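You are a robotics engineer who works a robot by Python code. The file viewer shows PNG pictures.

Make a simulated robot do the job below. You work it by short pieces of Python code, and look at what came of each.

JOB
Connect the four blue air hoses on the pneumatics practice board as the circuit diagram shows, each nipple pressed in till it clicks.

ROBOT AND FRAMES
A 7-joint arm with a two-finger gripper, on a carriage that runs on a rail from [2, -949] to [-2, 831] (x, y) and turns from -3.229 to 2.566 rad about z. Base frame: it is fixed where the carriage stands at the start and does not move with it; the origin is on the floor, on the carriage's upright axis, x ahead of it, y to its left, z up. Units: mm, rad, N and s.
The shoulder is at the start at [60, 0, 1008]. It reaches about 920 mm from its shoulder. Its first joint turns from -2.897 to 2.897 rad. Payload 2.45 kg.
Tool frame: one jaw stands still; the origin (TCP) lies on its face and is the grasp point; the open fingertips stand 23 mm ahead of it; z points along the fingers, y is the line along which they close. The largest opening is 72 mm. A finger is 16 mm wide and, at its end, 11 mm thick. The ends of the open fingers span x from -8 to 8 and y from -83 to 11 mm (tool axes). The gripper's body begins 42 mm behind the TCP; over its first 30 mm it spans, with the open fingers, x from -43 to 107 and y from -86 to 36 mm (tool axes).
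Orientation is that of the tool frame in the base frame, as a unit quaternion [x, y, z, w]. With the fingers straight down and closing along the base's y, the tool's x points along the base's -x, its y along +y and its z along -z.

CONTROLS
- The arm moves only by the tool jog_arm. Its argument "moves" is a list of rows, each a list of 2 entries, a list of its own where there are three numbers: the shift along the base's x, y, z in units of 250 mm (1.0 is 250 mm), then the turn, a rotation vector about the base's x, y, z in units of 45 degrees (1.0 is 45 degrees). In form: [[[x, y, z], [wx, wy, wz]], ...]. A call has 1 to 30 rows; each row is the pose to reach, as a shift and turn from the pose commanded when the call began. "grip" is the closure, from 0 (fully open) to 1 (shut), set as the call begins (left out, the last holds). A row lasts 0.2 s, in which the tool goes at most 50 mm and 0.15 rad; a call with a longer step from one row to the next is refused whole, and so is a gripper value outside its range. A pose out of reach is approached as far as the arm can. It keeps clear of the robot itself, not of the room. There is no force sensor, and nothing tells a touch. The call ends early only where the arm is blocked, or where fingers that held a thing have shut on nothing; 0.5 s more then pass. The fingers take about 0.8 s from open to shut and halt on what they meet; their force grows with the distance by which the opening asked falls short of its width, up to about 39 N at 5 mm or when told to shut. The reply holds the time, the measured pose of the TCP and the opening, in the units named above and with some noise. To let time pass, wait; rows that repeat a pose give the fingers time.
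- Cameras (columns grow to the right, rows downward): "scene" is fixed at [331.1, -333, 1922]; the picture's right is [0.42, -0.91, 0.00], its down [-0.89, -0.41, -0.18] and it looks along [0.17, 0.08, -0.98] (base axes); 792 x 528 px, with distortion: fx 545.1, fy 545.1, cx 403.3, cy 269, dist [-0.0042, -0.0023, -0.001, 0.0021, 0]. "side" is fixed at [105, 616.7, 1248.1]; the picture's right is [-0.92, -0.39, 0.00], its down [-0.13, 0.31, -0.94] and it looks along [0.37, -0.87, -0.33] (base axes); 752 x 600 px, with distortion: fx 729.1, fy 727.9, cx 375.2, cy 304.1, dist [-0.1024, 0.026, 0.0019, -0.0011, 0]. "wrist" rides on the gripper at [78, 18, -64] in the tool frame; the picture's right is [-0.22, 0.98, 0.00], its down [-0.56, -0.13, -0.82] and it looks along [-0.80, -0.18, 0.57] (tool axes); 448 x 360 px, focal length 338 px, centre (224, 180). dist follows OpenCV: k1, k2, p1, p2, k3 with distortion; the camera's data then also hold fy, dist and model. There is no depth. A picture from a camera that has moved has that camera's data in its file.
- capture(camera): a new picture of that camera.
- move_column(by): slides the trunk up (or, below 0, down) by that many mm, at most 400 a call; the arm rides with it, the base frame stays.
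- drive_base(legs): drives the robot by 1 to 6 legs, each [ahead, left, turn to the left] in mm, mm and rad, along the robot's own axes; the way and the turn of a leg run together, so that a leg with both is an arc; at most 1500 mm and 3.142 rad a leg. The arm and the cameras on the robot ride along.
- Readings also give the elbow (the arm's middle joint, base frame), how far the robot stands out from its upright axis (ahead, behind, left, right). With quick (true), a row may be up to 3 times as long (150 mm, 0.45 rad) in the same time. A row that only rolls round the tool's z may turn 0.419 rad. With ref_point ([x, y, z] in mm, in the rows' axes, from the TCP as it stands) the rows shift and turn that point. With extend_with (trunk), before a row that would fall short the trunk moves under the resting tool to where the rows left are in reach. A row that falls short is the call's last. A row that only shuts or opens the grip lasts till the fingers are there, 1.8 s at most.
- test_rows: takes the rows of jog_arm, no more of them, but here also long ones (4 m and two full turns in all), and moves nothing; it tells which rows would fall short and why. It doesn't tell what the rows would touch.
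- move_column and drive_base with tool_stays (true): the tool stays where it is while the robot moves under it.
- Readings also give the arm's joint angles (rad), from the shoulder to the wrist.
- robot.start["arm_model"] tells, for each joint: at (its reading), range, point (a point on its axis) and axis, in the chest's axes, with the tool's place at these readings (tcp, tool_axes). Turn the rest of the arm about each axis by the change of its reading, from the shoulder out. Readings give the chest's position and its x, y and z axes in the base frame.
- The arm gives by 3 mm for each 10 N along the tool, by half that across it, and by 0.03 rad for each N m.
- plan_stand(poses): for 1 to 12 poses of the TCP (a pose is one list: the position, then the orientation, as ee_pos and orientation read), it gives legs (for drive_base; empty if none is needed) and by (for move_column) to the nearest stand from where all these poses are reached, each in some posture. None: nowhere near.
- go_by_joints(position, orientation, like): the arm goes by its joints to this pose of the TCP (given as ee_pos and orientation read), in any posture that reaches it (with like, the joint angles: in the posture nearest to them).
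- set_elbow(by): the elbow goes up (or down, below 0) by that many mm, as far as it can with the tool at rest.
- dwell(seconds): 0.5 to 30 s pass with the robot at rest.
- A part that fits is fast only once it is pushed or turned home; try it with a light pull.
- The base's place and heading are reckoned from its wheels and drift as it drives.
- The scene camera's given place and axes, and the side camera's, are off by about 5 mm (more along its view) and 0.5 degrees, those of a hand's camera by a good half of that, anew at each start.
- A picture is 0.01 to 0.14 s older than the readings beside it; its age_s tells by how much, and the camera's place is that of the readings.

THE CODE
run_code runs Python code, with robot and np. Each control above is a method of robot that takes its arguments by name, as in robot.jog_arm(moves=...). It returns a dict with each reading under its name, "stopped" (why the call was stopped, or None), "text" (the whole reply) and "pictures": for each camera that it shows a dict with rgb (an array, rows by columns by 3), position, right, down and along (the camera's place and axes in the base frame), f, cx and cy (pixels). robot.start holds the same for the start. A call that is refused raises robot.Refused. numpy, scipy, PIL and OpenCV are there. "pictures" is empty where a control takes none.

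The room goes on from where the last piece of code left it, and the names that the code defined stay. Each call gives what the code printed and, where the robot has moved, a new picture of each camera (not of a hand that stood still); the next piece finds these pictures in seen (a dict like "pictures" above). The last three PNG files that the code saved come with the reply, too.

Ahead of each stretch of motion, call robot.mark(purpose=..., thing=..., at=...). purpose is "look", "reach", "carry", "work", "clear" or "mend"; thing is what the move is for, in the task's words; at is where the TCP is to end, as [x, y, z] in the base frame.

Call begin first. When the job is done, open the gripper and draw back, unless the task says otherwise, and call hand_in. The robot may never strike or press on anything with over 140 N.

Request:
begin()

```text
The code runs in /workdir/runs/start0.
time_s: 0.0
ee_pos: [197.3, -386.3, 1143.0]
orientation: [0.001, 1.0, 0.0, 0.0]
grip_width: 71.9
joint angles: [1.433, 0.141, 0.232, 1.798, -0.443, 1.428, -1.6]
elbow: [82.0, -90.6, 1400.6]
trunk travel left (down, up): [-491.0, 99.0]
robot x, y, heading: [2.7, -1.3, 0.001]
stands out: [257.0, 228.0, 1042.0, 1159.0]
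chest position: [-0.3, -1.1, 1008.1]
chest axes: [[1.0, 0.0, 0.0], [0.0, 1.0, 0.0], [0.0, 0.0, 1.0]]
at 0 s; pictures: scene, wrist, side
```

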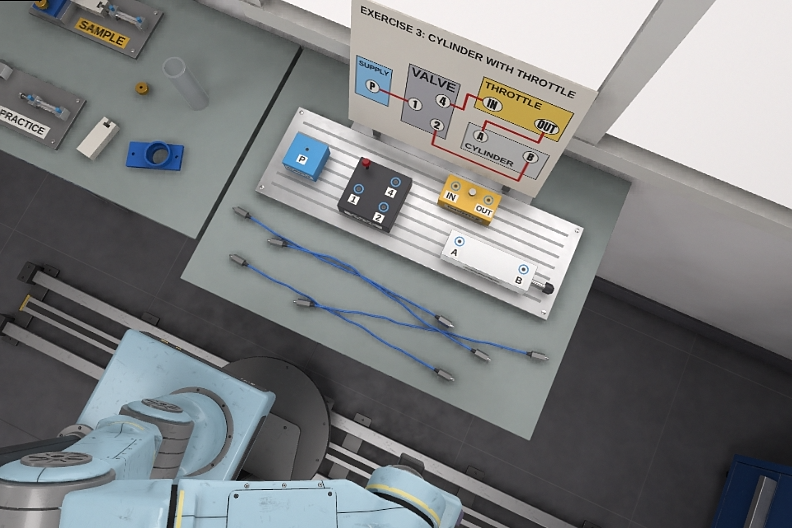

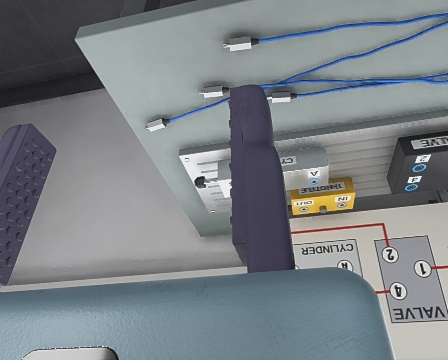

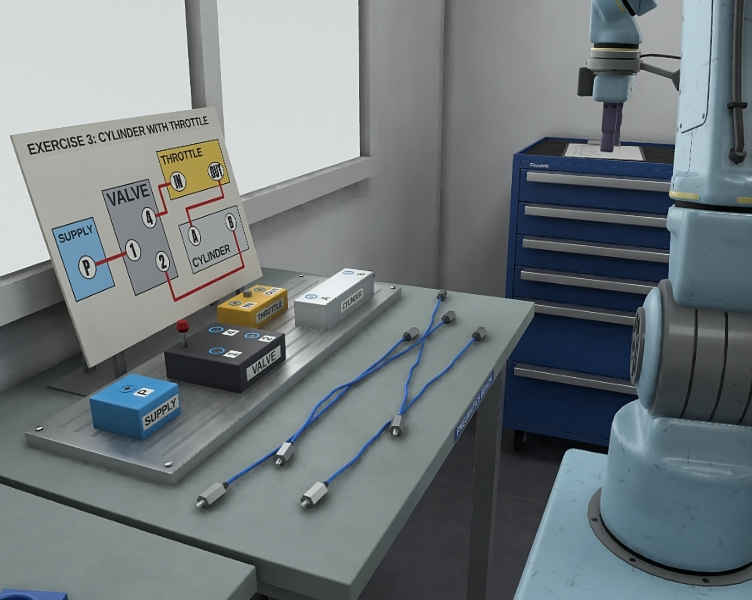

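```python
import cv2, json
from PIL import Image
S=robot.start
print(S.keys())
for k,v in S.items():
    if k!='pictures': print(k, v)
for c,p in S['pictures'].items():
    print(c,{k:(v if k!='rgb' else v.shape) for k,v in p.items()})
def crop(p,box,s,name):
    im=Image.fromarray(p['rgb'] if isinstance(p,dict) else p).crop(box)
    im=im.resize((int(im.width*s),int(im.height*s)),Image.BICUBIC); im.save(name)
P0=S['pictures']
crop(P0['scene'],(210,90,610,400),3.5,'a.png')
crop(P0['side'],(0,230,550,540),2.6,'b.png')
crop(P0['scene'],(340,0,610,200),4,'c.png')
```

```text
dict_keys(['stopped', 'text', 'time_s', 'ee_pos', 'orientation', 'grip_width', 'joint angles', 'elbow', 'trunk travel left (down, up)', 'robot x, y, heading', 'stands out', 'chest position', 'chest axes', 'pictures', 'arm_model'])
stopped None
text time_s: 0.0
ee_pos: [197.3, -386.3, 1143.0]
orientation: [0.001, 1.0, 0.0, 0.0]
grip_width: 71.9
joint angles: [1.433, 0.141, 0.232, 1.798, -0.443, 1.428, -1.6]
elbow: [82.0, -90.6, 1400.6]
trunk travel left (down, up): [-491.0, 99.0]
robot x, y, heading: [2.7, -1.3, 0.001]
stands out: [257.0, 228.0, 1042.0, 1159.0]
chest position: [-0.3, -1.1, 1008.1]
chest axes: [[1.0, 0.0, 0.0], [0.0, 1.0, 0.0], [0.0, 0.0, 1.0]]
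time_s 0.0
ee_pos [197.3, -386.3, 1143.0]
orientation [0.001, 1.0, 0.0, 0.0]
grip_width 71.9
joint angles [1.433, 0.141, 0.232, 1.798, -0.443, 1.428, -1.6]
elbow [82.0, -90.6, 1400.6]
trunk travel left (down, up) [-491.0, 99.0]
robot x, y, heading [2.7, -1.3, 0.001]
stands out [257.0, 228.0, 1042.0, 1159.0]
chest position [-0.3, -1.1, 1008.1]
chest axes [[1.0, 0.0, 0.0], [0.0, 1.0, 0.0], [0.0, 0.0, 1.0]]
arm_model {'at': [1.43379, 0.14207, 0.23213, 1.79769, -0.44349, 1.42768, -1.59977], 'range': [[-2.86234, 2.86234], [-1.46608, 2.05949], [-2.56563, 2.56563], [0.03491, 2.56563], [-2.86234, 2.86234], [-2.86234, 2.86234], [-3.00197, 3.00197]], 'point': [[60.0, 0.0, -168.4], [60.0, 0.0, 0.0], [62.4, -17.1, 120.5], [81.6, -92.2, 396.5], [121.3, -195.4, 395.2], [197.5, -386.7, 316.6], [197.5, -386.7, 246.6]], 'axis': [[0.0, 0.0, -1.0], [0.9906, 0.1366, 0.0], [0.0193, -0.1402, 0.9899], [0.933, 0.3585, 0.0325], [0.3459, -0.8678, -0.3569], [0.8657, -0.0258, -0.4999], [0.0003, -0.0002, -1.0]], 'slides': [False, False, False, False, False, False, False], 'tcp': [197.6, -386.7, 135.0], 'tool_axes': [[-1.0, 0.0007, -0.0003], [0.0007, 1.0, -0.0002], [0.0003, -0.0002, -1.0]]}
scene {'position': array([ 331.1, -333. , 1922. ]), 'right': array([ 0.4221, -0.9066,  0.    ]), 'down': array([-0.8913, -0.415 , -0.1828]), 'along': array([ 0.1658,  0.0772, -0.9831]), 'f': 545.1, 'cx': 403.3, 'cy': 269.0, 'fy': 545.1, 'dist': array([-0.0042, -0.0023, -0.001 ,  0.0021,  0.    ]), 'model': 'radial', 'age_s': 0.059, 'rgb': (528, 792, 3)}
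wrist {'position': array([ 119.1, -369.9, 1207.7]), 'right': array([2.178e-01, 9.760e-01, 6.000e-04]), 'down': array([ 0.5589, -0.1253,  0.8197]), 'along': array([ 0.8001, -0.1782, -0.5728]), 'f': 338.4, 'cx': 224.0, 'cy': 180.0, 'age_s': 0.034, 'rgb': (360, 448, 3)}
side {'position': array([ 105. ,  616.7, 1248.1]), 'right': array([-0.919 , -0.3944,  0.    ]), 'down': array([-0.1321,  0.3078, -0.9423]), 'along': array([ 0.3716, -0.8659, -0.3349]), 'f': 729.1, 'cx': 375.2, 'cy': 304.1, 'fy': 727.9, 'dist': array([-0.1024,  0.026 ,  0.0019, -0.0011,  0.    ]), 'model': 'radial', 'age_s': 0.115, 'rgb': (600, 752, 3)}
at 0 s; pictures: a.png, b.png, c.png
```

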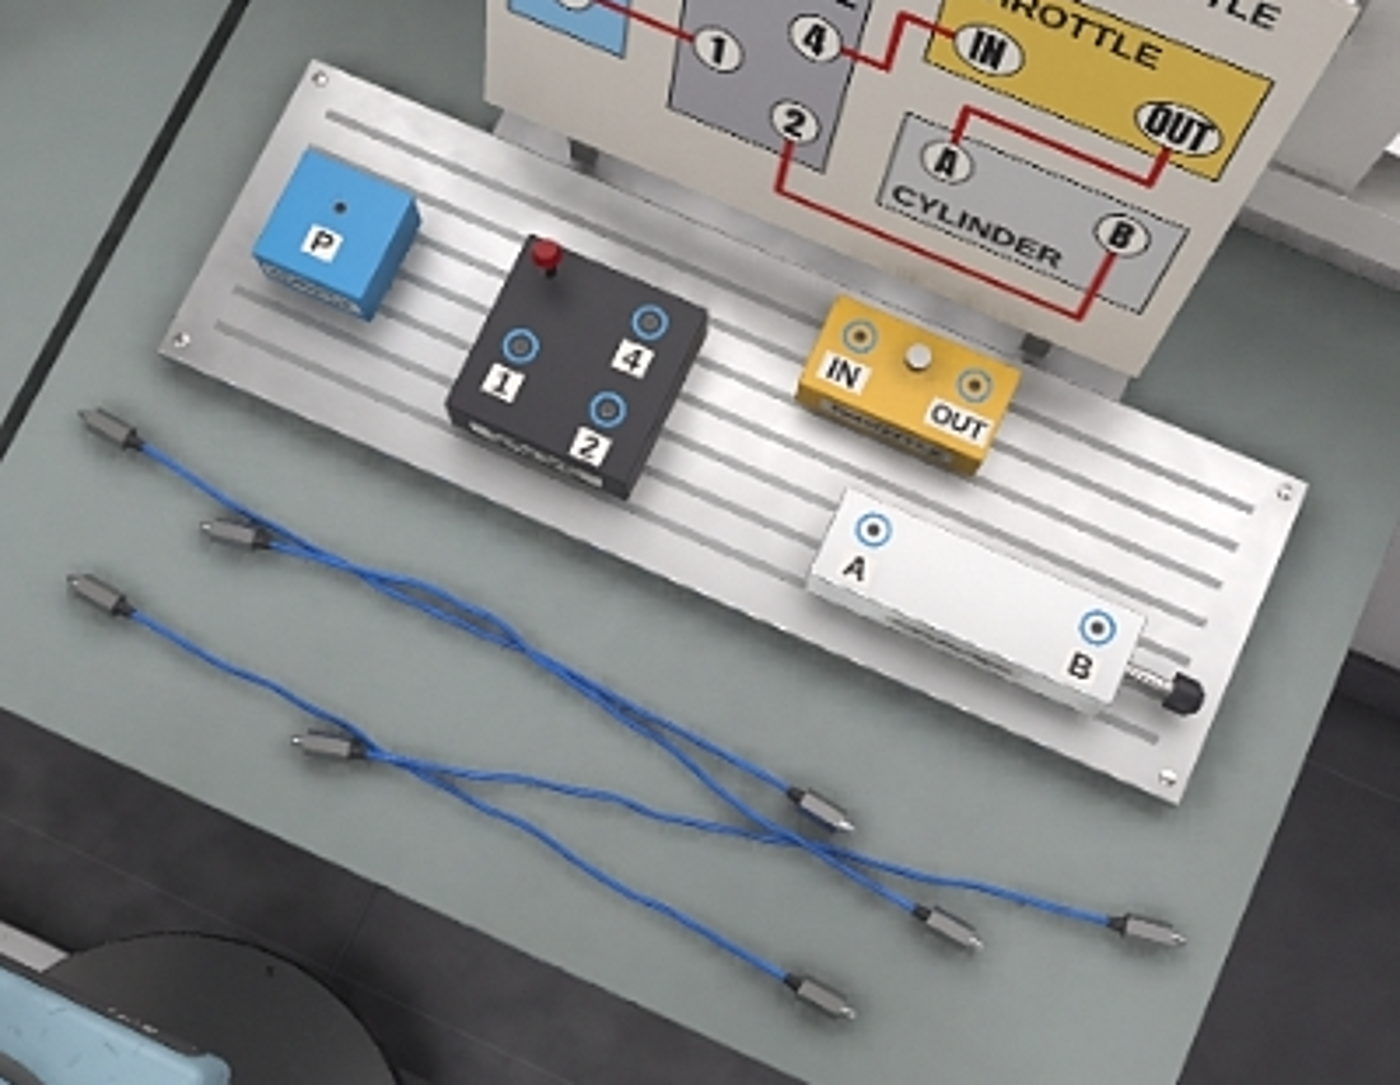

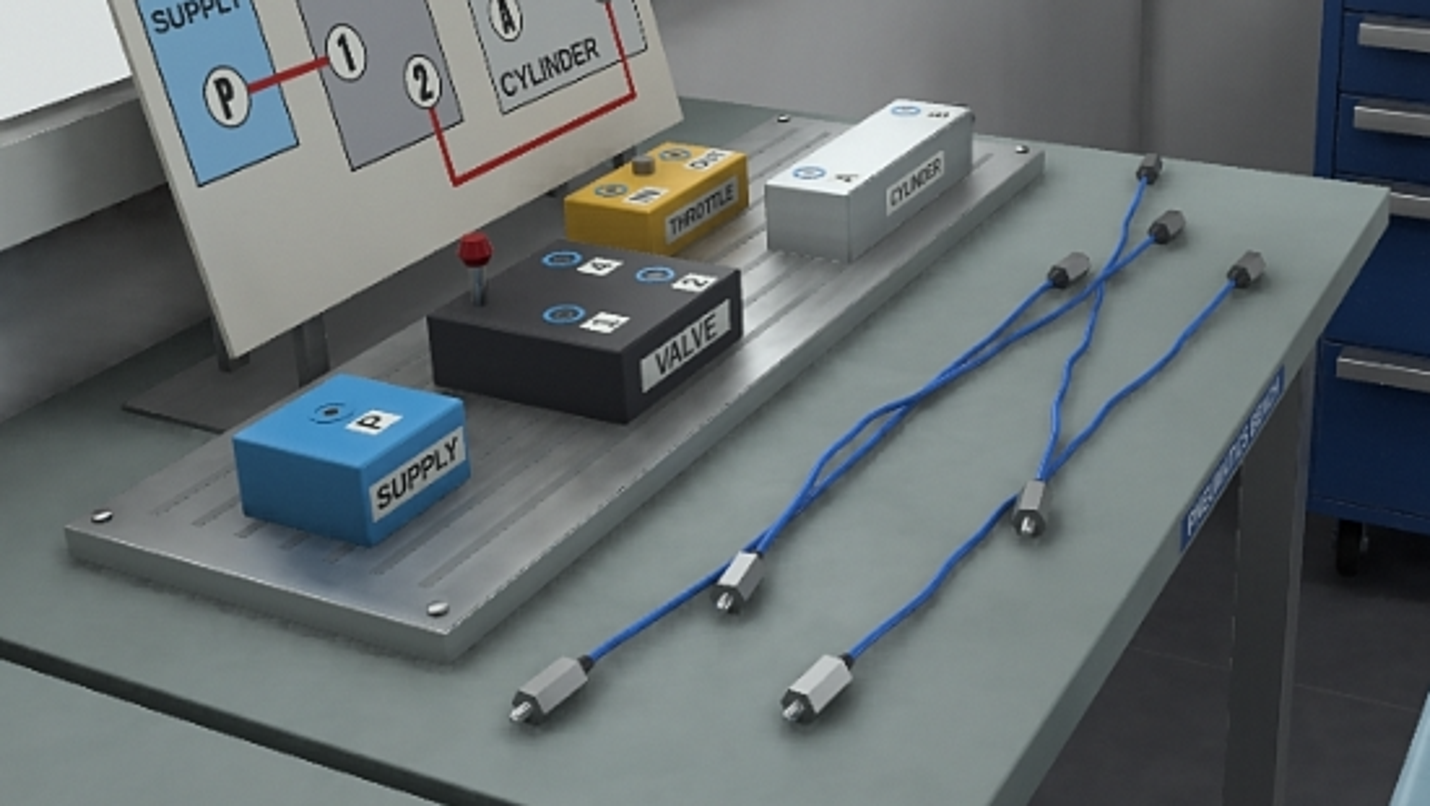

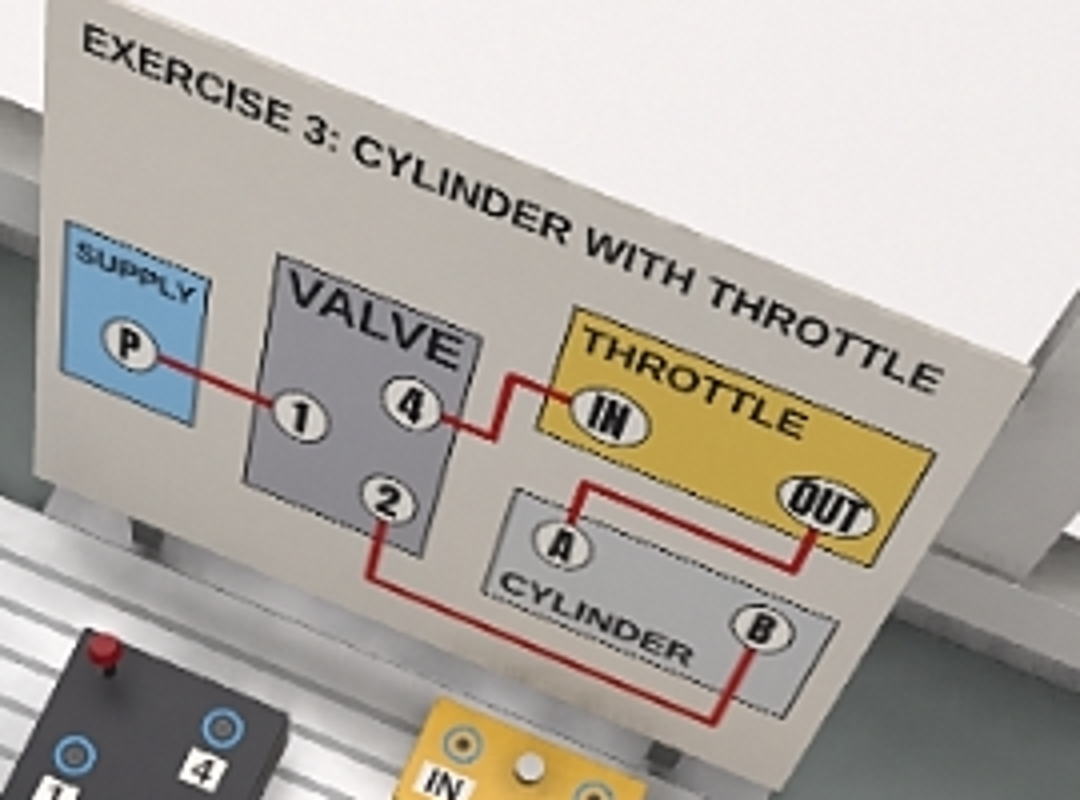

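```python
from scipy.spatial.transform import Rotation as Rot
from scipy.optimize import least_squares
np.set_printoptions(precision=2,suppress=True,linewidth=150)
def cap(c,n=6):
    ps=[robot.capture(camera=c)['pictures'][c] for i in range(n)]
    p=dict(ps[-1]); p['rgb']=np.clip(np.mean([q['rgb'].astype(float) for q in ps],0)+.5,0,255).astype(np.uint8)
    for k in ['position','right','down','along']: p[k]=np.mean([q[k] for q in ps],0)
    return p
def KD(p):
    K=np.array([[p['f'],0,p['cx']],[0,p.get('fy',p['f']),p['cy']],[0,0,1.]])
    return K,np.array(p.get('dist',np.zeros(5)),float)
def RM(p):
    M=np.array([p['right'],p['down'],p['along']],float); u,s,vt=np.linalg.svd(M); return u@vt
def ray(p,uv):
    K,D=KD(p); n=cv2.undistortPoints(np.array([[uv]],float),K,D)[0,0]
    d=RM(p).T@np.array([n[0],n[1],1]); return np.array(p['position'],float),d/np.linalg.norm(d)
def proj(p,X):
    K,D=KD(p); X=np.atleast_2d(np.array(X,float)); Xc=(X-p['position'])@RM(p).T
    return cv2.projectPoints(Xc,np.zeros(3),np.zeros(3),K,D)[0][:,0,:]
def onz(p,uv,z):
    o,d=ray(p,uv); return o+d*(z-o[2])/d[2]
def tri(*obs):
    A=np.zeros((3,3));b=np.zeros(3);rs=[ray(p,uv) for p,uv in obs]
    for o,d in rs:
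        M=np.eye(3)-np.outer(d,d);A+=M;b+=M@o
    X=np.linalg.solve(A,b)
    return X,[round(float(np.linalg.norm(np.cross(X-o,d))),1) for o,d in rs]
sc=cap('scene',10); sd=cap('side',10); w0=cap('wrist',10)
crop(sc,(220,190,380,320),9,'a.png')
crop(sc,(380,270,560,400),8,'b.png')
crop(sd,(180,280,500,520),4.5,'c.png')
print(robot.capture(camera='side')['text'])
```

```text
taken
at 0 s; pictures: a.png, b.png, c.png
```

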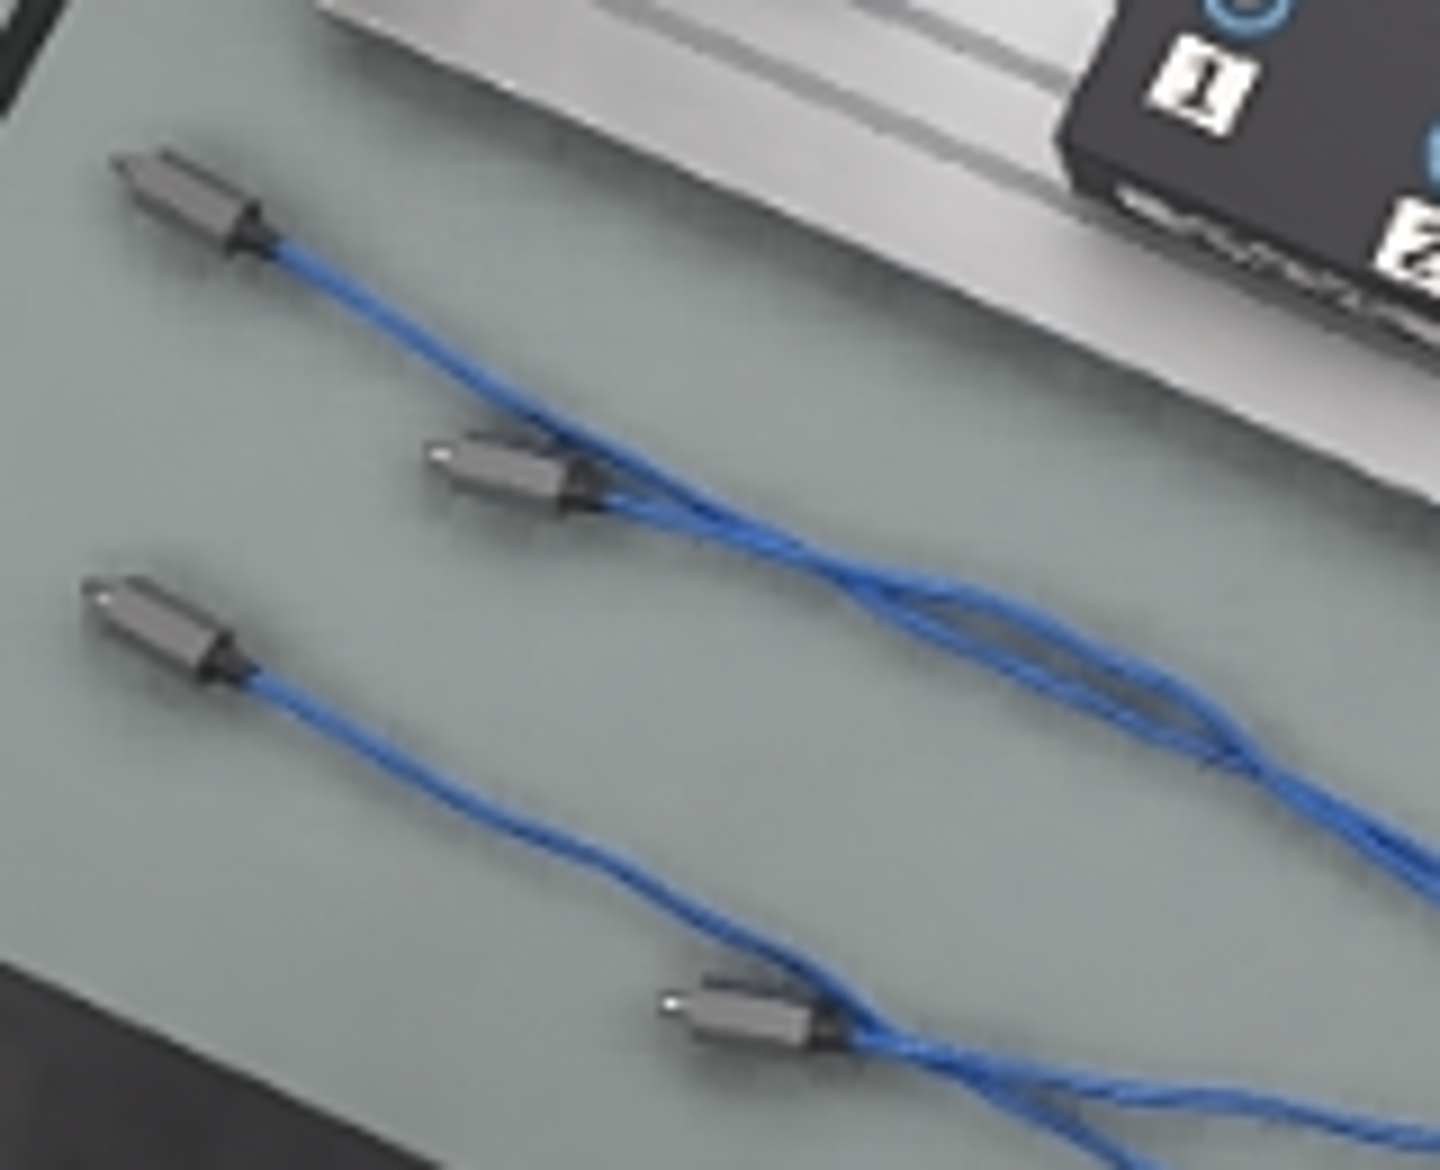

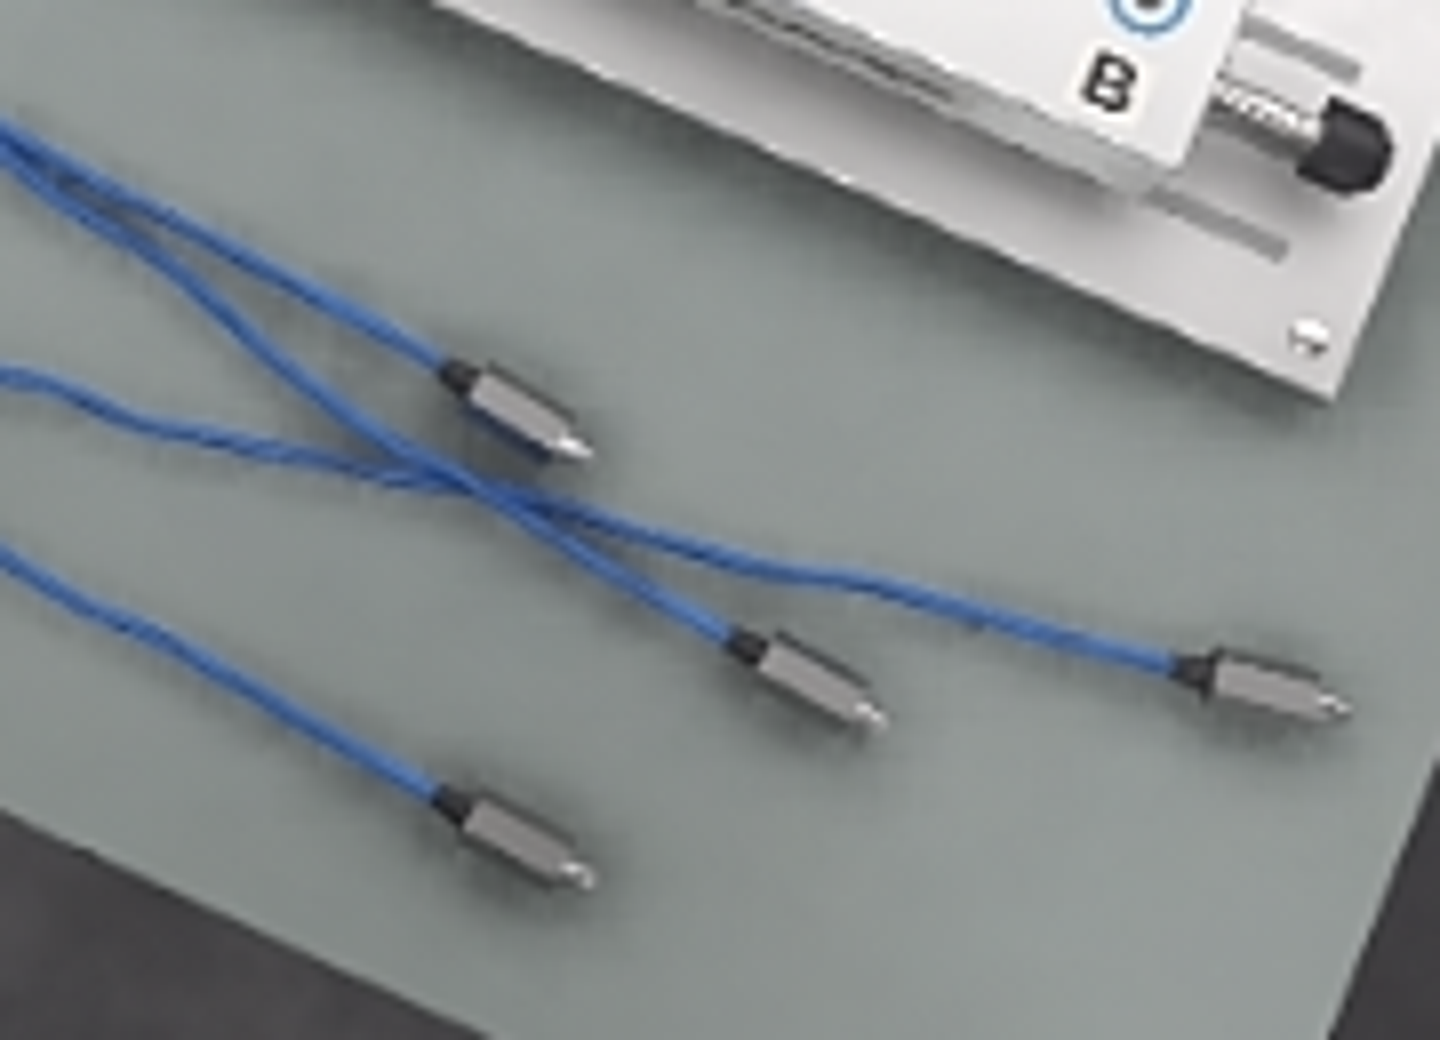

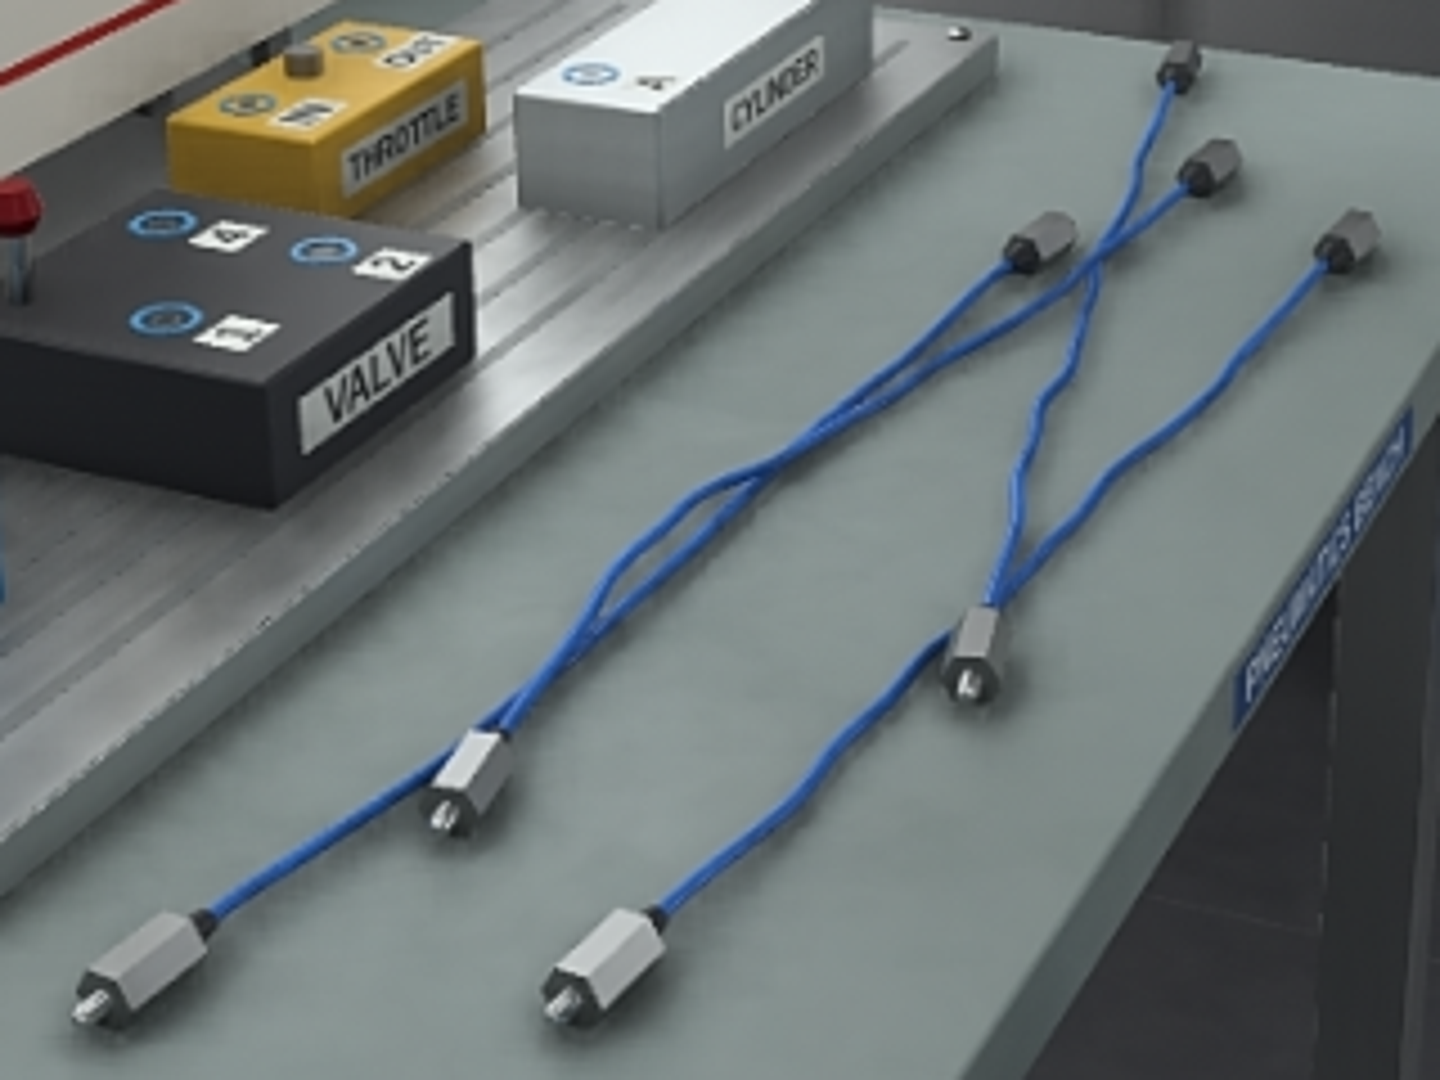

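```python
def A(x,y): return (210+x/3.5,90+y/3.5)
def B(x,y): return (0+x/2.6,230+y/2.6)
pts={'P':(A(340,208),B(331,412)),'1':(A(520,346),B(563,315)),'4':(A(650,322),B(562,259)),'2':(A(607,409),B(655,274)),
'IN':(A(860,336),B(611,190)),'OUT':(A(974,384),B(675,154)),'A':(A(873,529),B(809,173)),'B':(A(1097,628),B(905,111)),
's1':(A(319,78),B(101,516)),'s2':(A(181,340),B(437,608)),'s3':(A(1285,490),B(783,118)),'s4':(A(1167,778),B(1021,149)),
'red':(A(545,254),B(475,248)),'knob':(A(918,356),B(643,160)),
'c1':(A(160,352),B(447,635)),'c2':(A(1178,803),B(1044,151)),'c3':(A(314,59),B(66,527)),
'dia_bl':(A(486,101),B(231,359)),'dia_br':(A(1138,376),B(683,121)),'dia_tr':((597.5,91),(215,107)),
'tab1':((181,279),(353,590)),'tab2':((530,440),(535,302))}
def A1(x,y): return (220+x/9,190+y/9)
def A2(x,y): return (380+x/8,270+y/8)
def B1(x,y): return (180+x/4.5,280+y/4.5)
pts.update({'L1tip':(A1(112,160),B1(82,1014)),'L1rear':(A1(278,247),B1(215,916)),
'L2tip':(A1(425,450),B1(441,823)),'L2rear':(A1(605,497),B1(503,730)),
'L3tip':(A1(85,588),B1(556,1011)),'L3rear':(A1(250,677),B1(665,910)),
'L4tip':(A1(658,1002),B1(967,690)),'L4rear':(A1(848,1035),B1(993,605)),
'R1rear':(A2(442,368),B1(1012,260)),'R2rear':(A2(730,638),B1(1187,187)),'R3rear':(A2(437,795),B1(1327,262)),'R4rear':(A2(1175,668),B1(1170,82))})
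T0={}
for k,(a,b) in pts.items():
    X,e=tri((sc,a),(sd,b));T0[k]=X;print(k,X,e)
for k,a in {'R1tip':A2(593,455),'R2tip':A2(888,725),'R3tip':A2(597,883),'R4tip':A2(1352,711)}.items(): print(k,onz(sc,a,T0['R1rear'][2]))
crop(w0,(0,0,448,360),3,'a.png')
crop(sd,(560,0,700,170),6,'b.png')
```

```text
P [656.61  36.59 875.35] [8.1, 8.1]
1 [625.09 -96.29 875.72] [7.8, 7.8]
4 [ 669.18 -158.17  876.25] [7.4, 7.4]
2 [ 611.41 -158.49  877.06] [7.2, 7.2]
IN [ 713.6  -271.15  872.41] [7.2, 7.2]
OUT [ 714.  -342.5  873.3] [6.6, 6.6]
A [ 609.75 -324.95  880.68] [6.6, 6.6]
B [ 610.58 -460.63  880.97] [6.7, 6.7]
s1 [738.3  100.65 836.33] [8.2, 8.2]
s2 [554.09  98.39 836.34] [8.2, 8.2]
s3 [ 743.54 -533.78  838.69] [6.4, 6.4]
s4 [ 558.27 -535.63  839.07] [6.7, 6.7]
red [671.76 -91.64 905.51] [8.0, 8.0]
knob [ 713.64 -306.61  880.32] [7.0, 7.0]
c1 [542.7  107.73 832.25] [8.0, 8.0]
c2 [ 547.25 -547.78  835.59] [5.5, 5.5]
c3 [749.54 110.66 833.16] [8.4, 8.4]
dia_bl [758.05  -6.95 863.64] [9.1, 9.1]
dia_br [ 760.88 -426.75  865.  ] [6.2, 6.2]
dia_tr [ 838.56 -422.52 1154.86] [3.7, 3.7]
tab1 [311.37 165.55 811.45] [7.2, 7.2]
tab2 [ 318.52 -610.9   821.25] [4.5, 4.5]
L1tip [489.75 136.03 827.63] [8.0, 8.0]
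L1rear [486.98  90.88 826.41] [7.0, 7.0]
L2tip [458.84  36.96 827.45] [7.3, 7.3]
L2rear [466.29  -6.01 828.06] [7.2, 7.2]
L3tip [397.5   92.53 827.35] [7.6, 7.6]
L3rear [394.46  48.03 827.2 ] [6.8, 6.8]
L4tip [367.86 -70.88 828.23] [7.1, 7.1]
L4rear [ 378.4  -113.55  829.54] [6.2, 6.2]
R1rear [ 461.45 -343.86  829.28] [6.3, 6.3]
R2rear [ 430.29 -436.66  827.96] [6.0, 6.0]
R3rear [ 364.4  -386.74  828.47] [5.7, 5.7]
R4rear [ 470.35 -539.08  829.68] [6.5, 6.5]
R1tip [ 451.49 -388.99  829.28]
R2tip [ 421.38 -482.08  829.28]
R3tip [ 356.02 -432.51  829.28]
R4tip [ 472.87 -584.58  829.28]
at 0 s; pictures: a.png, b.png
```

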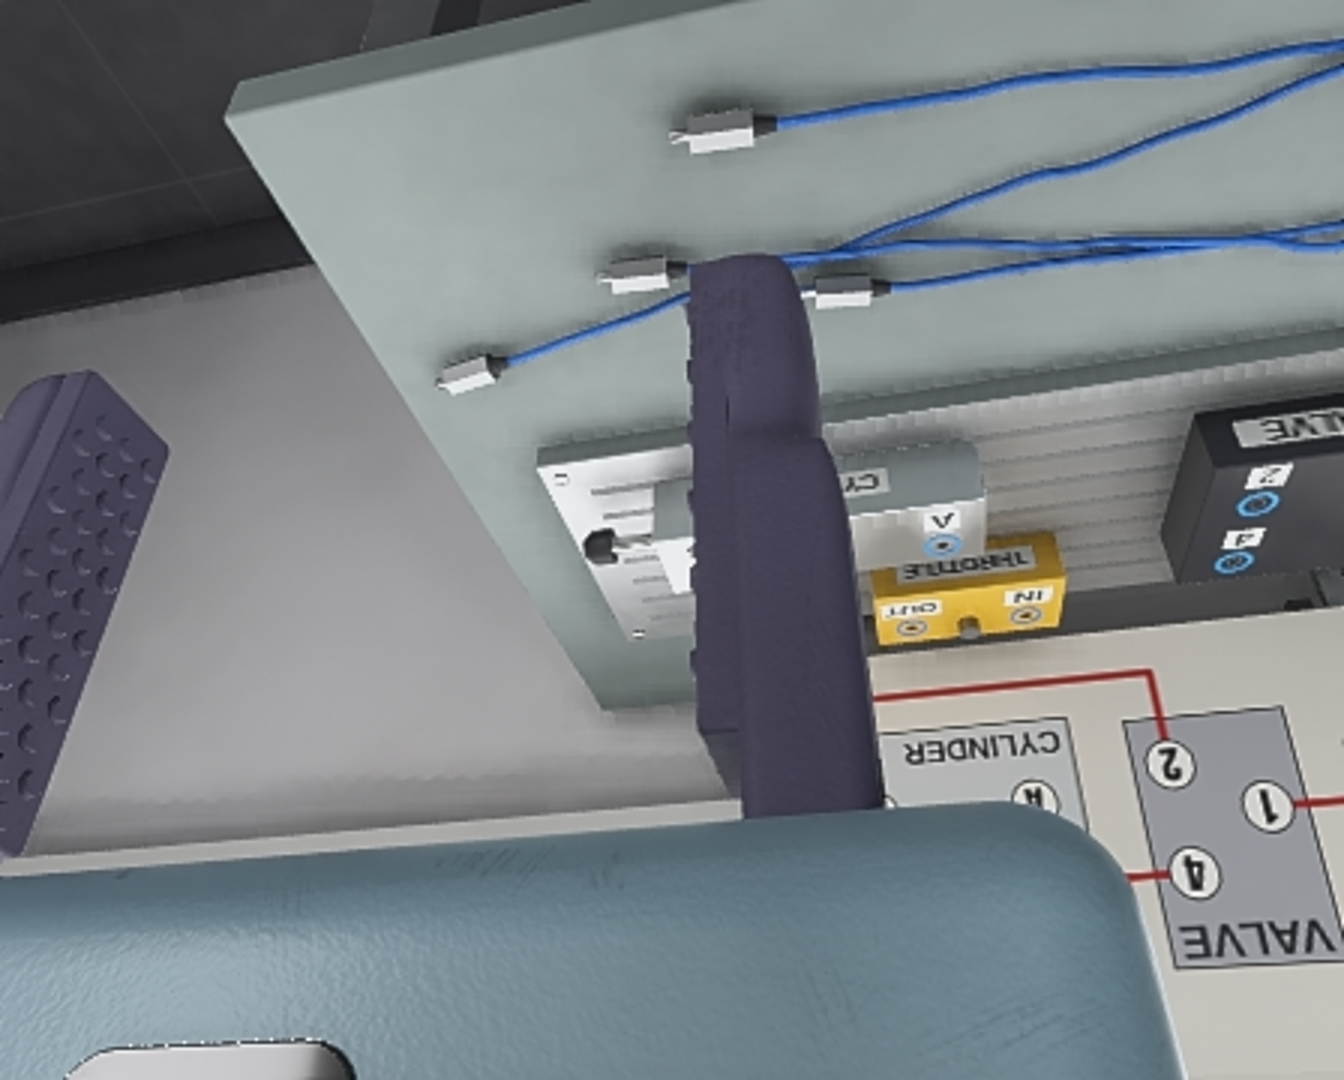

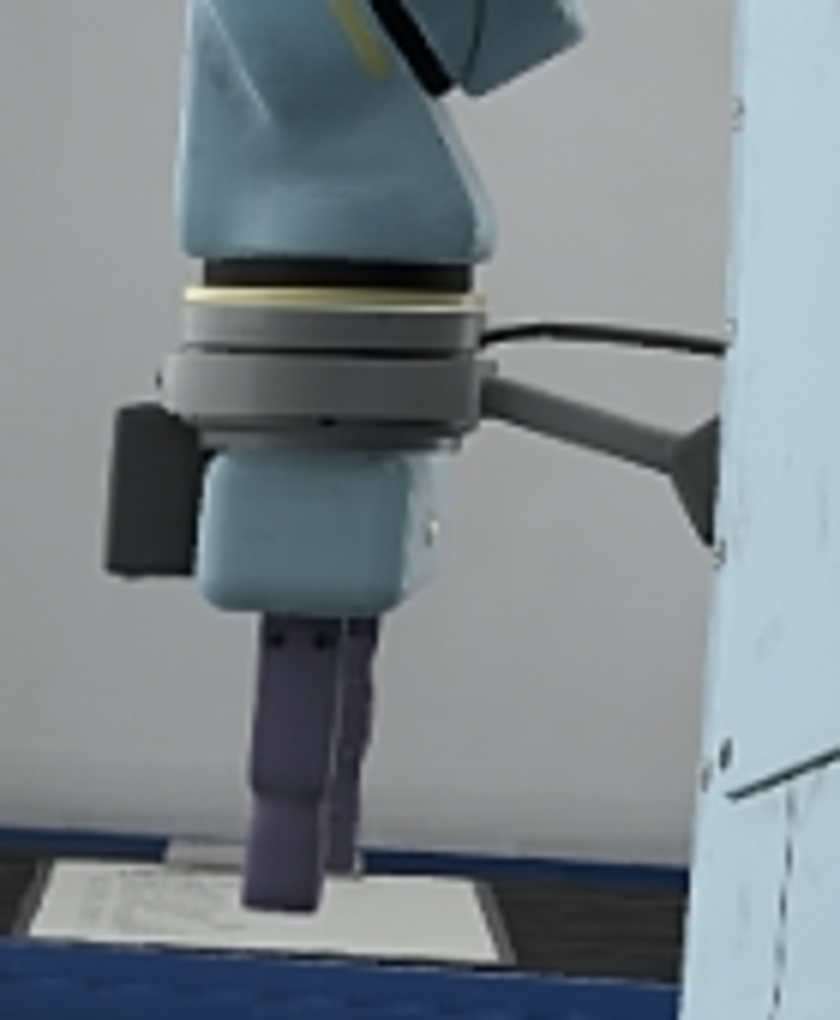

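```python
np.set_printoptions(precision=4,suppress=True,linewidth=150)
for i in range(5):
    r=robot.capture(camera='wrist'); p=r['pictures']['wrist']; print(list(r.keys()),p['position'],p['right'],p['along'])
np.set_printoptions(precision=2,suppress=True,linewidth=150)
def gcrop(p,box,s,name=None,marks=None,step=10,lines=None,gain=None):
    a=p['rgb'] if isinstance(p,dict) else p
    if gain: a=(255*(a/255.)**gain).astype(np.uint8)
    im=Image.fromarray(a).crop(box); im=np.array(im.resize((int(im.width*s),int(im.height*s)),Image.BICUBIC))
    for x in range((box[0]//step+1)*step,box[2],step):
        X=int((x-box[0])*s); cv2.line(im,(X,0),(X,8),(255,255,0),1); cv2.putText(im,str(x),(X-12,20),0,0.4,(255,255,0),1)
    for y in range((box[1]//step+1)*step,box[3],step):
        Y=int((y-box[1])*s); cv2.line(im,(0,Y),(8,Y),(255,255,0),1); cv2.putText(im,str(y),(10,Y+4),0,0.4,(255,255,0),1)
    f=lambda m:(int(round((m[0]-box[0])*s)),int(round((m[1]-box[1])*s)))
    if marks is not None:
        for m in marks: cv2.drawMarker(im,f(m),(255,0,0),cv2.MARKER_CROSS,9,1)
    if lines is not None:
        for L in lines:
            for a_,b_ in zip(L[:-1],L[1:]): cv2.line(im,f(a_),f(b_),(255,40,40),1,cv2.LINE_AA)
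    if name: Image.fromarray(im).save(name)
    return im
R0=Rot.from_quat(S['orientation']).as_matrix(); p0=np.array(S['ee_pos'])
ft=np.array([[8,0,23],[8,11,23],[-8,11,23],[-8,0,23],[8,0,23],[8,0,-42]]); fm=np.array([[8,-72,23],[8,-83,23],[-8,-83,23],[-8,-72,23],[8,-72,23],[8,-72,-42]])
gcrop(sd,(580,80,650,165),12,'a.png',lines=[proj(sd,ft@R0.T+p0),proj(sd,fm@R0.T+p0)])
gcrop(w0,(0,0,448,360),3,'b.png',lines=[proj(w0,ft@R0.T+p0),proj(w0,fm@R0.T+p0)],step=20)
```

```text
['stopped', 'text', 'taken', 'pictures'] [ 119.1 -369.9 1207.7] [0.2178 0.976  0.0006] [ 0.8001 -0.1782 -0.5728]
['stopped', 'text', 'taken', 'pictures'] [ 119.1 -369.9 1207.7] [0.2178 0.976  0.0006] [ 0.8001 -0.1782 -0.5728]
['stopped', 'text', 'taken', 'pictures'] [ 119.1 -369.9 1207.7] [0.2178 0.976  0.0006] [ 0.8001 -0.1782 -0.5728]
['stopped', 'text', 'taken', 'pictures'] [ 119.1 -369.9 1207.7] [0.2178 0.976  0.0006] [ 0.8001 -0.1782 -0.5728]
['stopped', 'text', 'taken', 'pictures'] [ 119.1 -369.9 1207.7] [0.2178 0.976  0.0006] [ 0.8001 -0.1782 -0.5728]
at 0 s; pictures: a.png, b.png
```

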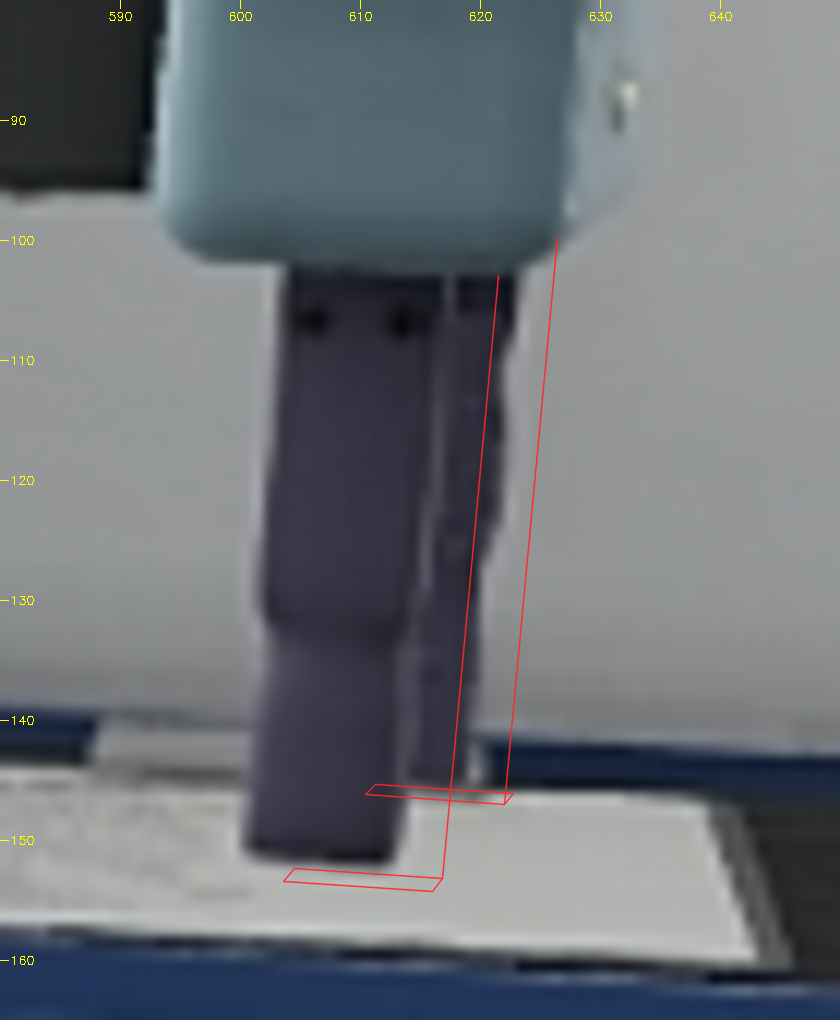

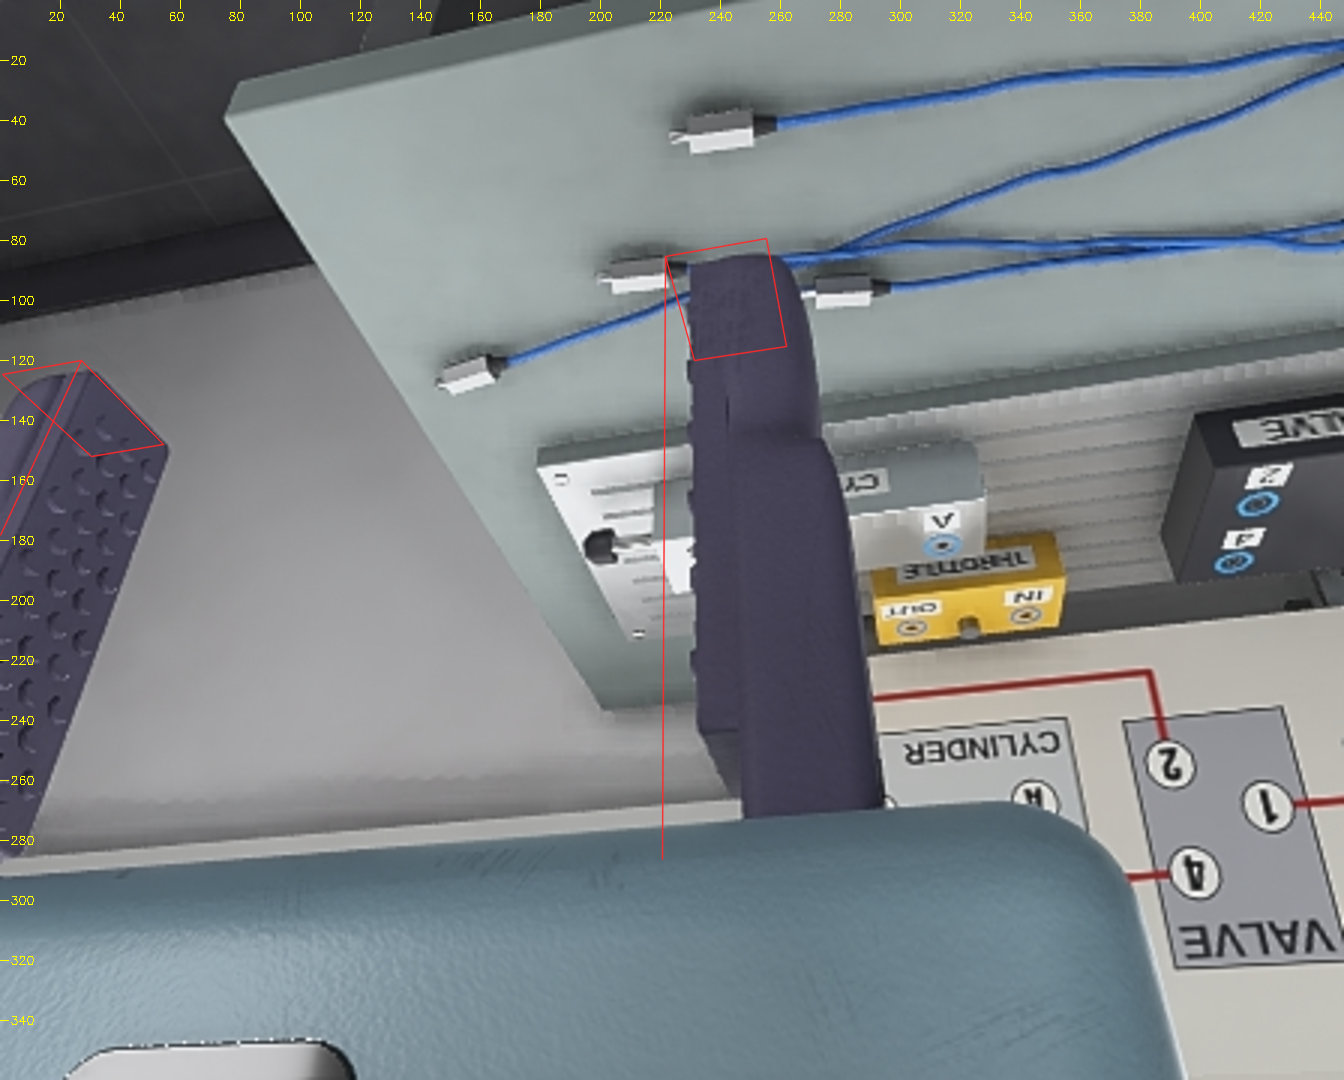

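```python
# ---- bundle adjustment
OBS=[]  # (cam kind, picture, name, uv, sigma)
for k,(a,b) in pts.items():
    sg=0.35 if k in ['P','1','2','4','IN','OUT','A','B'] else (0.5 if k[0] in 'sk' else (1.5 if k[:3] in('tab','dia','red') else 0.8))
    OBS.append(('scene',sc,k,a,sg)); OBS.append(('side',sd,k,b,sg))
for k,uv in {'A':(942,545),'IN':(1026,615),'OUT':(912,627),'2':(1258,504),'4':(1234,563),'s4':(562,479),'s3':(639,634),'c2':(538,467),'tab2':(226,119),
 'R3rear':(776,124),'R2rear':(688,270),'R1rear':(889,288),'R4rear':(508,362)}.items():
    OBS.append(('wrist',w0,k,(uv[0]/3,uv[1]/3),0.35 if len(k)<4 else 0.7))
KNOWN=[('side',sd,np.array([0,3,23])@R0.T+p0,(606.5,151.7),0.6)]
# nominal wrist mount
Rtc=R0.T@RM(w0).T; ptc=R0.T@(w0['position']-p0)
print(ptc,Rtc.T)
CAL={'scene':np.zeros(6),'side':np.zeros(6),'wrist':np.zeros(6)}
def corr(p,kind,c=None):
    c=CAL[kind] if c is None else c
    M=RM(p); q=dict(p); q['position']=p['position']+M.T@c[:3]
    M2=Rot.from_rotvec(c[3:]/1000).as_matrix()@M; q['right'],q['down'],q['along']=M2; return q
def fproj(p,M,pos,X):
    Xc=M@(X-pos); x,y=Xc[0]/Xc[2],Xc[1]/Xc[2]
    if 'dist' in p:
        k1,k2,p1,p2,k3=p['dist']; r2=x*x+y*y; g=1+k1*r2+k2*r2*r2
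        x,y=x*g+2*p1*x*y+p2*(r2+2*x*x), y*g+p1*(r2+2*y*y)+2*p2*x*y
    return np.array([p['f']*x+p['cx'],p.get('fy',p['f'])*y+p['cy']])
PT=dict(T0)
EQZ=[(['s1','s2','s3','s4'],.3),(['c1','c2','c3'],.3),(['1','2','4'],.05),(['IN','OUT'],.05),(['A','B'],.05),(['L1rear','L3rear','R1rear','R2rear','R3rear','R4rear','L2rear','L4rear'],.6),(['dia_bl','dia_br'],.3)]
def bundle(verbose=True):
    names=sorted({o[2] for o in OBS}); idx={n:i for i,n in enumerate(names)}
    kinds=['scene','side','wrist']
    pics={id(o[1]):(o[0],o[1],RM(o[1])) for o in OBS+KNOWN}
    wid=[i for i,v in pics.items() if v[0]=='wrist']
    n0=18+6*len(wid)
    def res(x):
        cam={}
        for i,(k,p,M) in pics.items():
            c=x[6*kinds.index(k):][:6].copy()
            if k=='wrist': c=c+x[18+6*wid.index(i):][:6]
            cam[i]=(Rot.from_rotvec(c[3:]/1000).as_matrix()@M,p['position']+M.T@c[:3])
        X=x[n0:].reshape(-1,3); r=[]
        for k,p,n,uv,sg in OBS: r+=list((fproj(p,*cam[id(p)],X[idx[n]])-uv)/sg)
        for k,p,Xk,uv,sg in KNOWN: r+=list((fproj(p,*cam[id(p)],Xk)-uv)/sg)
        r+=list(x[:12]/np.array([4,4,7,6,6,6]*2))+list(x[12:18]/np.array([2.2,2.2,3.5,3.5,3.5,3.5]))
        r+=list(x[18:n0]/np.tile(FRAME_SG,len(wid)))
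        for g,s in EQZ:
            z=np.array([X[idx[n],2] for n in g if n in idx]); r+=list((z-z.mean())/s)
        return np.array(r)
    x0=np.concatenate([CAL[k] for k in kinds]+[np.zeros(6*len(wid))]+[PT[n] for n in names])
    so=least_squares(res,x0,loss='soft_l1',f_scale=2)
    cov=np.linalg.inv(so.jac.T@so.jac); sdv=np.sqrt(np.diag(cov))
    for j,k in enumerate(kinds): CAL[k]=so.x[6*j:6*j+6]; print(k,CAL[k],sdv[6*j:6*j+6])
    for n in names:
        PT[n]=so.x[n0+3*idx[n]:][:3]
        if verbose is True or (verbose and n in verbose): print(n,PT[n],sdv[n0+3*idx[n]:][:3])
    r=res(so.x); print('rms',np.sqrt(np.mean(r**2)))
    for j,o in enumerate(OBS):
        if np.abs(r[2*j:2*j+2]).max()>2.2: print('  out',o[0],o[2],r[2*j:2*j+2]*o[4])
    return so
FRAME_SG=np.array([.15,.15,.15,.5,.5,.5])
so=bundle()
```

```text
[ 78.23  16.24 -64.7 ] [[-0.22  0.98 -0.  ]
 [-0.56 -0.12 -0.82]
 [-0.8  -0.18  0.57]]
scene [ 0.22 -0.68 -3.32 -6.96  3.17 -6.42] [3.33 3.29 4.33 3.25 3.3  2.74]
side [ 1.98  0.48  2.03  0.45 -3.33 -1.76] [2.95 1.77 5.24 1.75 2.72 2.55]
wrist [ 0.09 -0.96 -1.2  -0.65 -1.01  1.55] [2.05 1.56 1.6  2.56 2.92 2.21]
1 [625.33 -93.76 878.87] [2.8  2.75 2.22]
2 [ 611.56 -156.16  878.88] [2.68 2.61 2.22]
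4 [ 669.29 -156.11  878.88] [3.01 2.68 2.23]
A [ 609.11 -322.48  882.2 ] [2.69 2.59 2.2 ]
B [ 609.23 -457.74  882.2 ] [2.77 2.94 2.2 ]
IN [ 713.14 -269.34  874.62] [3.28 2.71 2.38]
L1rear [487.22  94.54 830.73] [2.49 3.27 2.34]
L1tip [490.9  139.35 831.75] [2.61 3.48 2.67]
L2rear [466.89  -2.26 830.96] [2.3  3.03 2.33]
L2tip [459.43  40.98 831.11] [2.34 3.18 2.6 ]
L3rear [394.95  52.64 830.89] [2.04 3.1  2.32]
L3tip [398.49  97.19 831.54] [2.16 3.29 2.59]
L4rear [ 378.61 -109.01  831.12] [1.87 2.85 2.31]
L4tip [368.32 -65.43 831.38] [1.87 2.93 2.51]
OUT [ 713.31 -340.91  874.63] [3.3  2.77 2.38]
P [657.8   38.21 878.52] [3.06 3.11 2.3 ]
R1rear [ 460.62 -339.28  830.88] [2.14 2.57 2.31]
R2rear [ 429.05 -430.91  830.71] [2.04 2.76 2.32]
R3rear [ 363.32 -380.49  830.74] [1.71 2.53 2.29]
R4rear [ 468.51 -534.22  830.79] [2.33 3.21 2.33]
c1 [543.47 110.88 836.67] [2.74 3.38 2.53]
c2 [ 546.09 -543.71  836.74] [2.69 3.26 2.52]
c3 [751.41 111.42 836.7 ] [3.89 3.6  2.54]
dia_bl [759.72  -5.95 866.8 ] [4.38 3.83 3.12]
dia_br [ 759.64 -425.17  866.8 ] [4.36 4.06 3.13]
dia_tr [ 838.05 -423.65 1156.05] [4.64 3.6  3.18]
knob [ 713.1  -304.9   882.24] [3.34 2.83 2.51]
red [672.42 -89.97 908.11] [3.79 3.67 3.11]
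s1 [739.92 101.53 839.91] [3.68 3.45 2.5 ]
s2 [555.42 101.06 839.95] [2.67 3.24 2.47]
s3 [ 741.97 -532.08  839.93] [3.7  3.42 2.5 ]
s4 [ 556.58 -532.13  839.92] [2.62 3.19 2.47]
tab1 [312.64 170.96 816.79] [2.36 3.95 3.39]
tab2 [ 317.08 -603.61  822.36] [2.17 3.86 3.57]
rms 0.3125113432768922
at 0 s; pictures: none, as the robot has not moved
```

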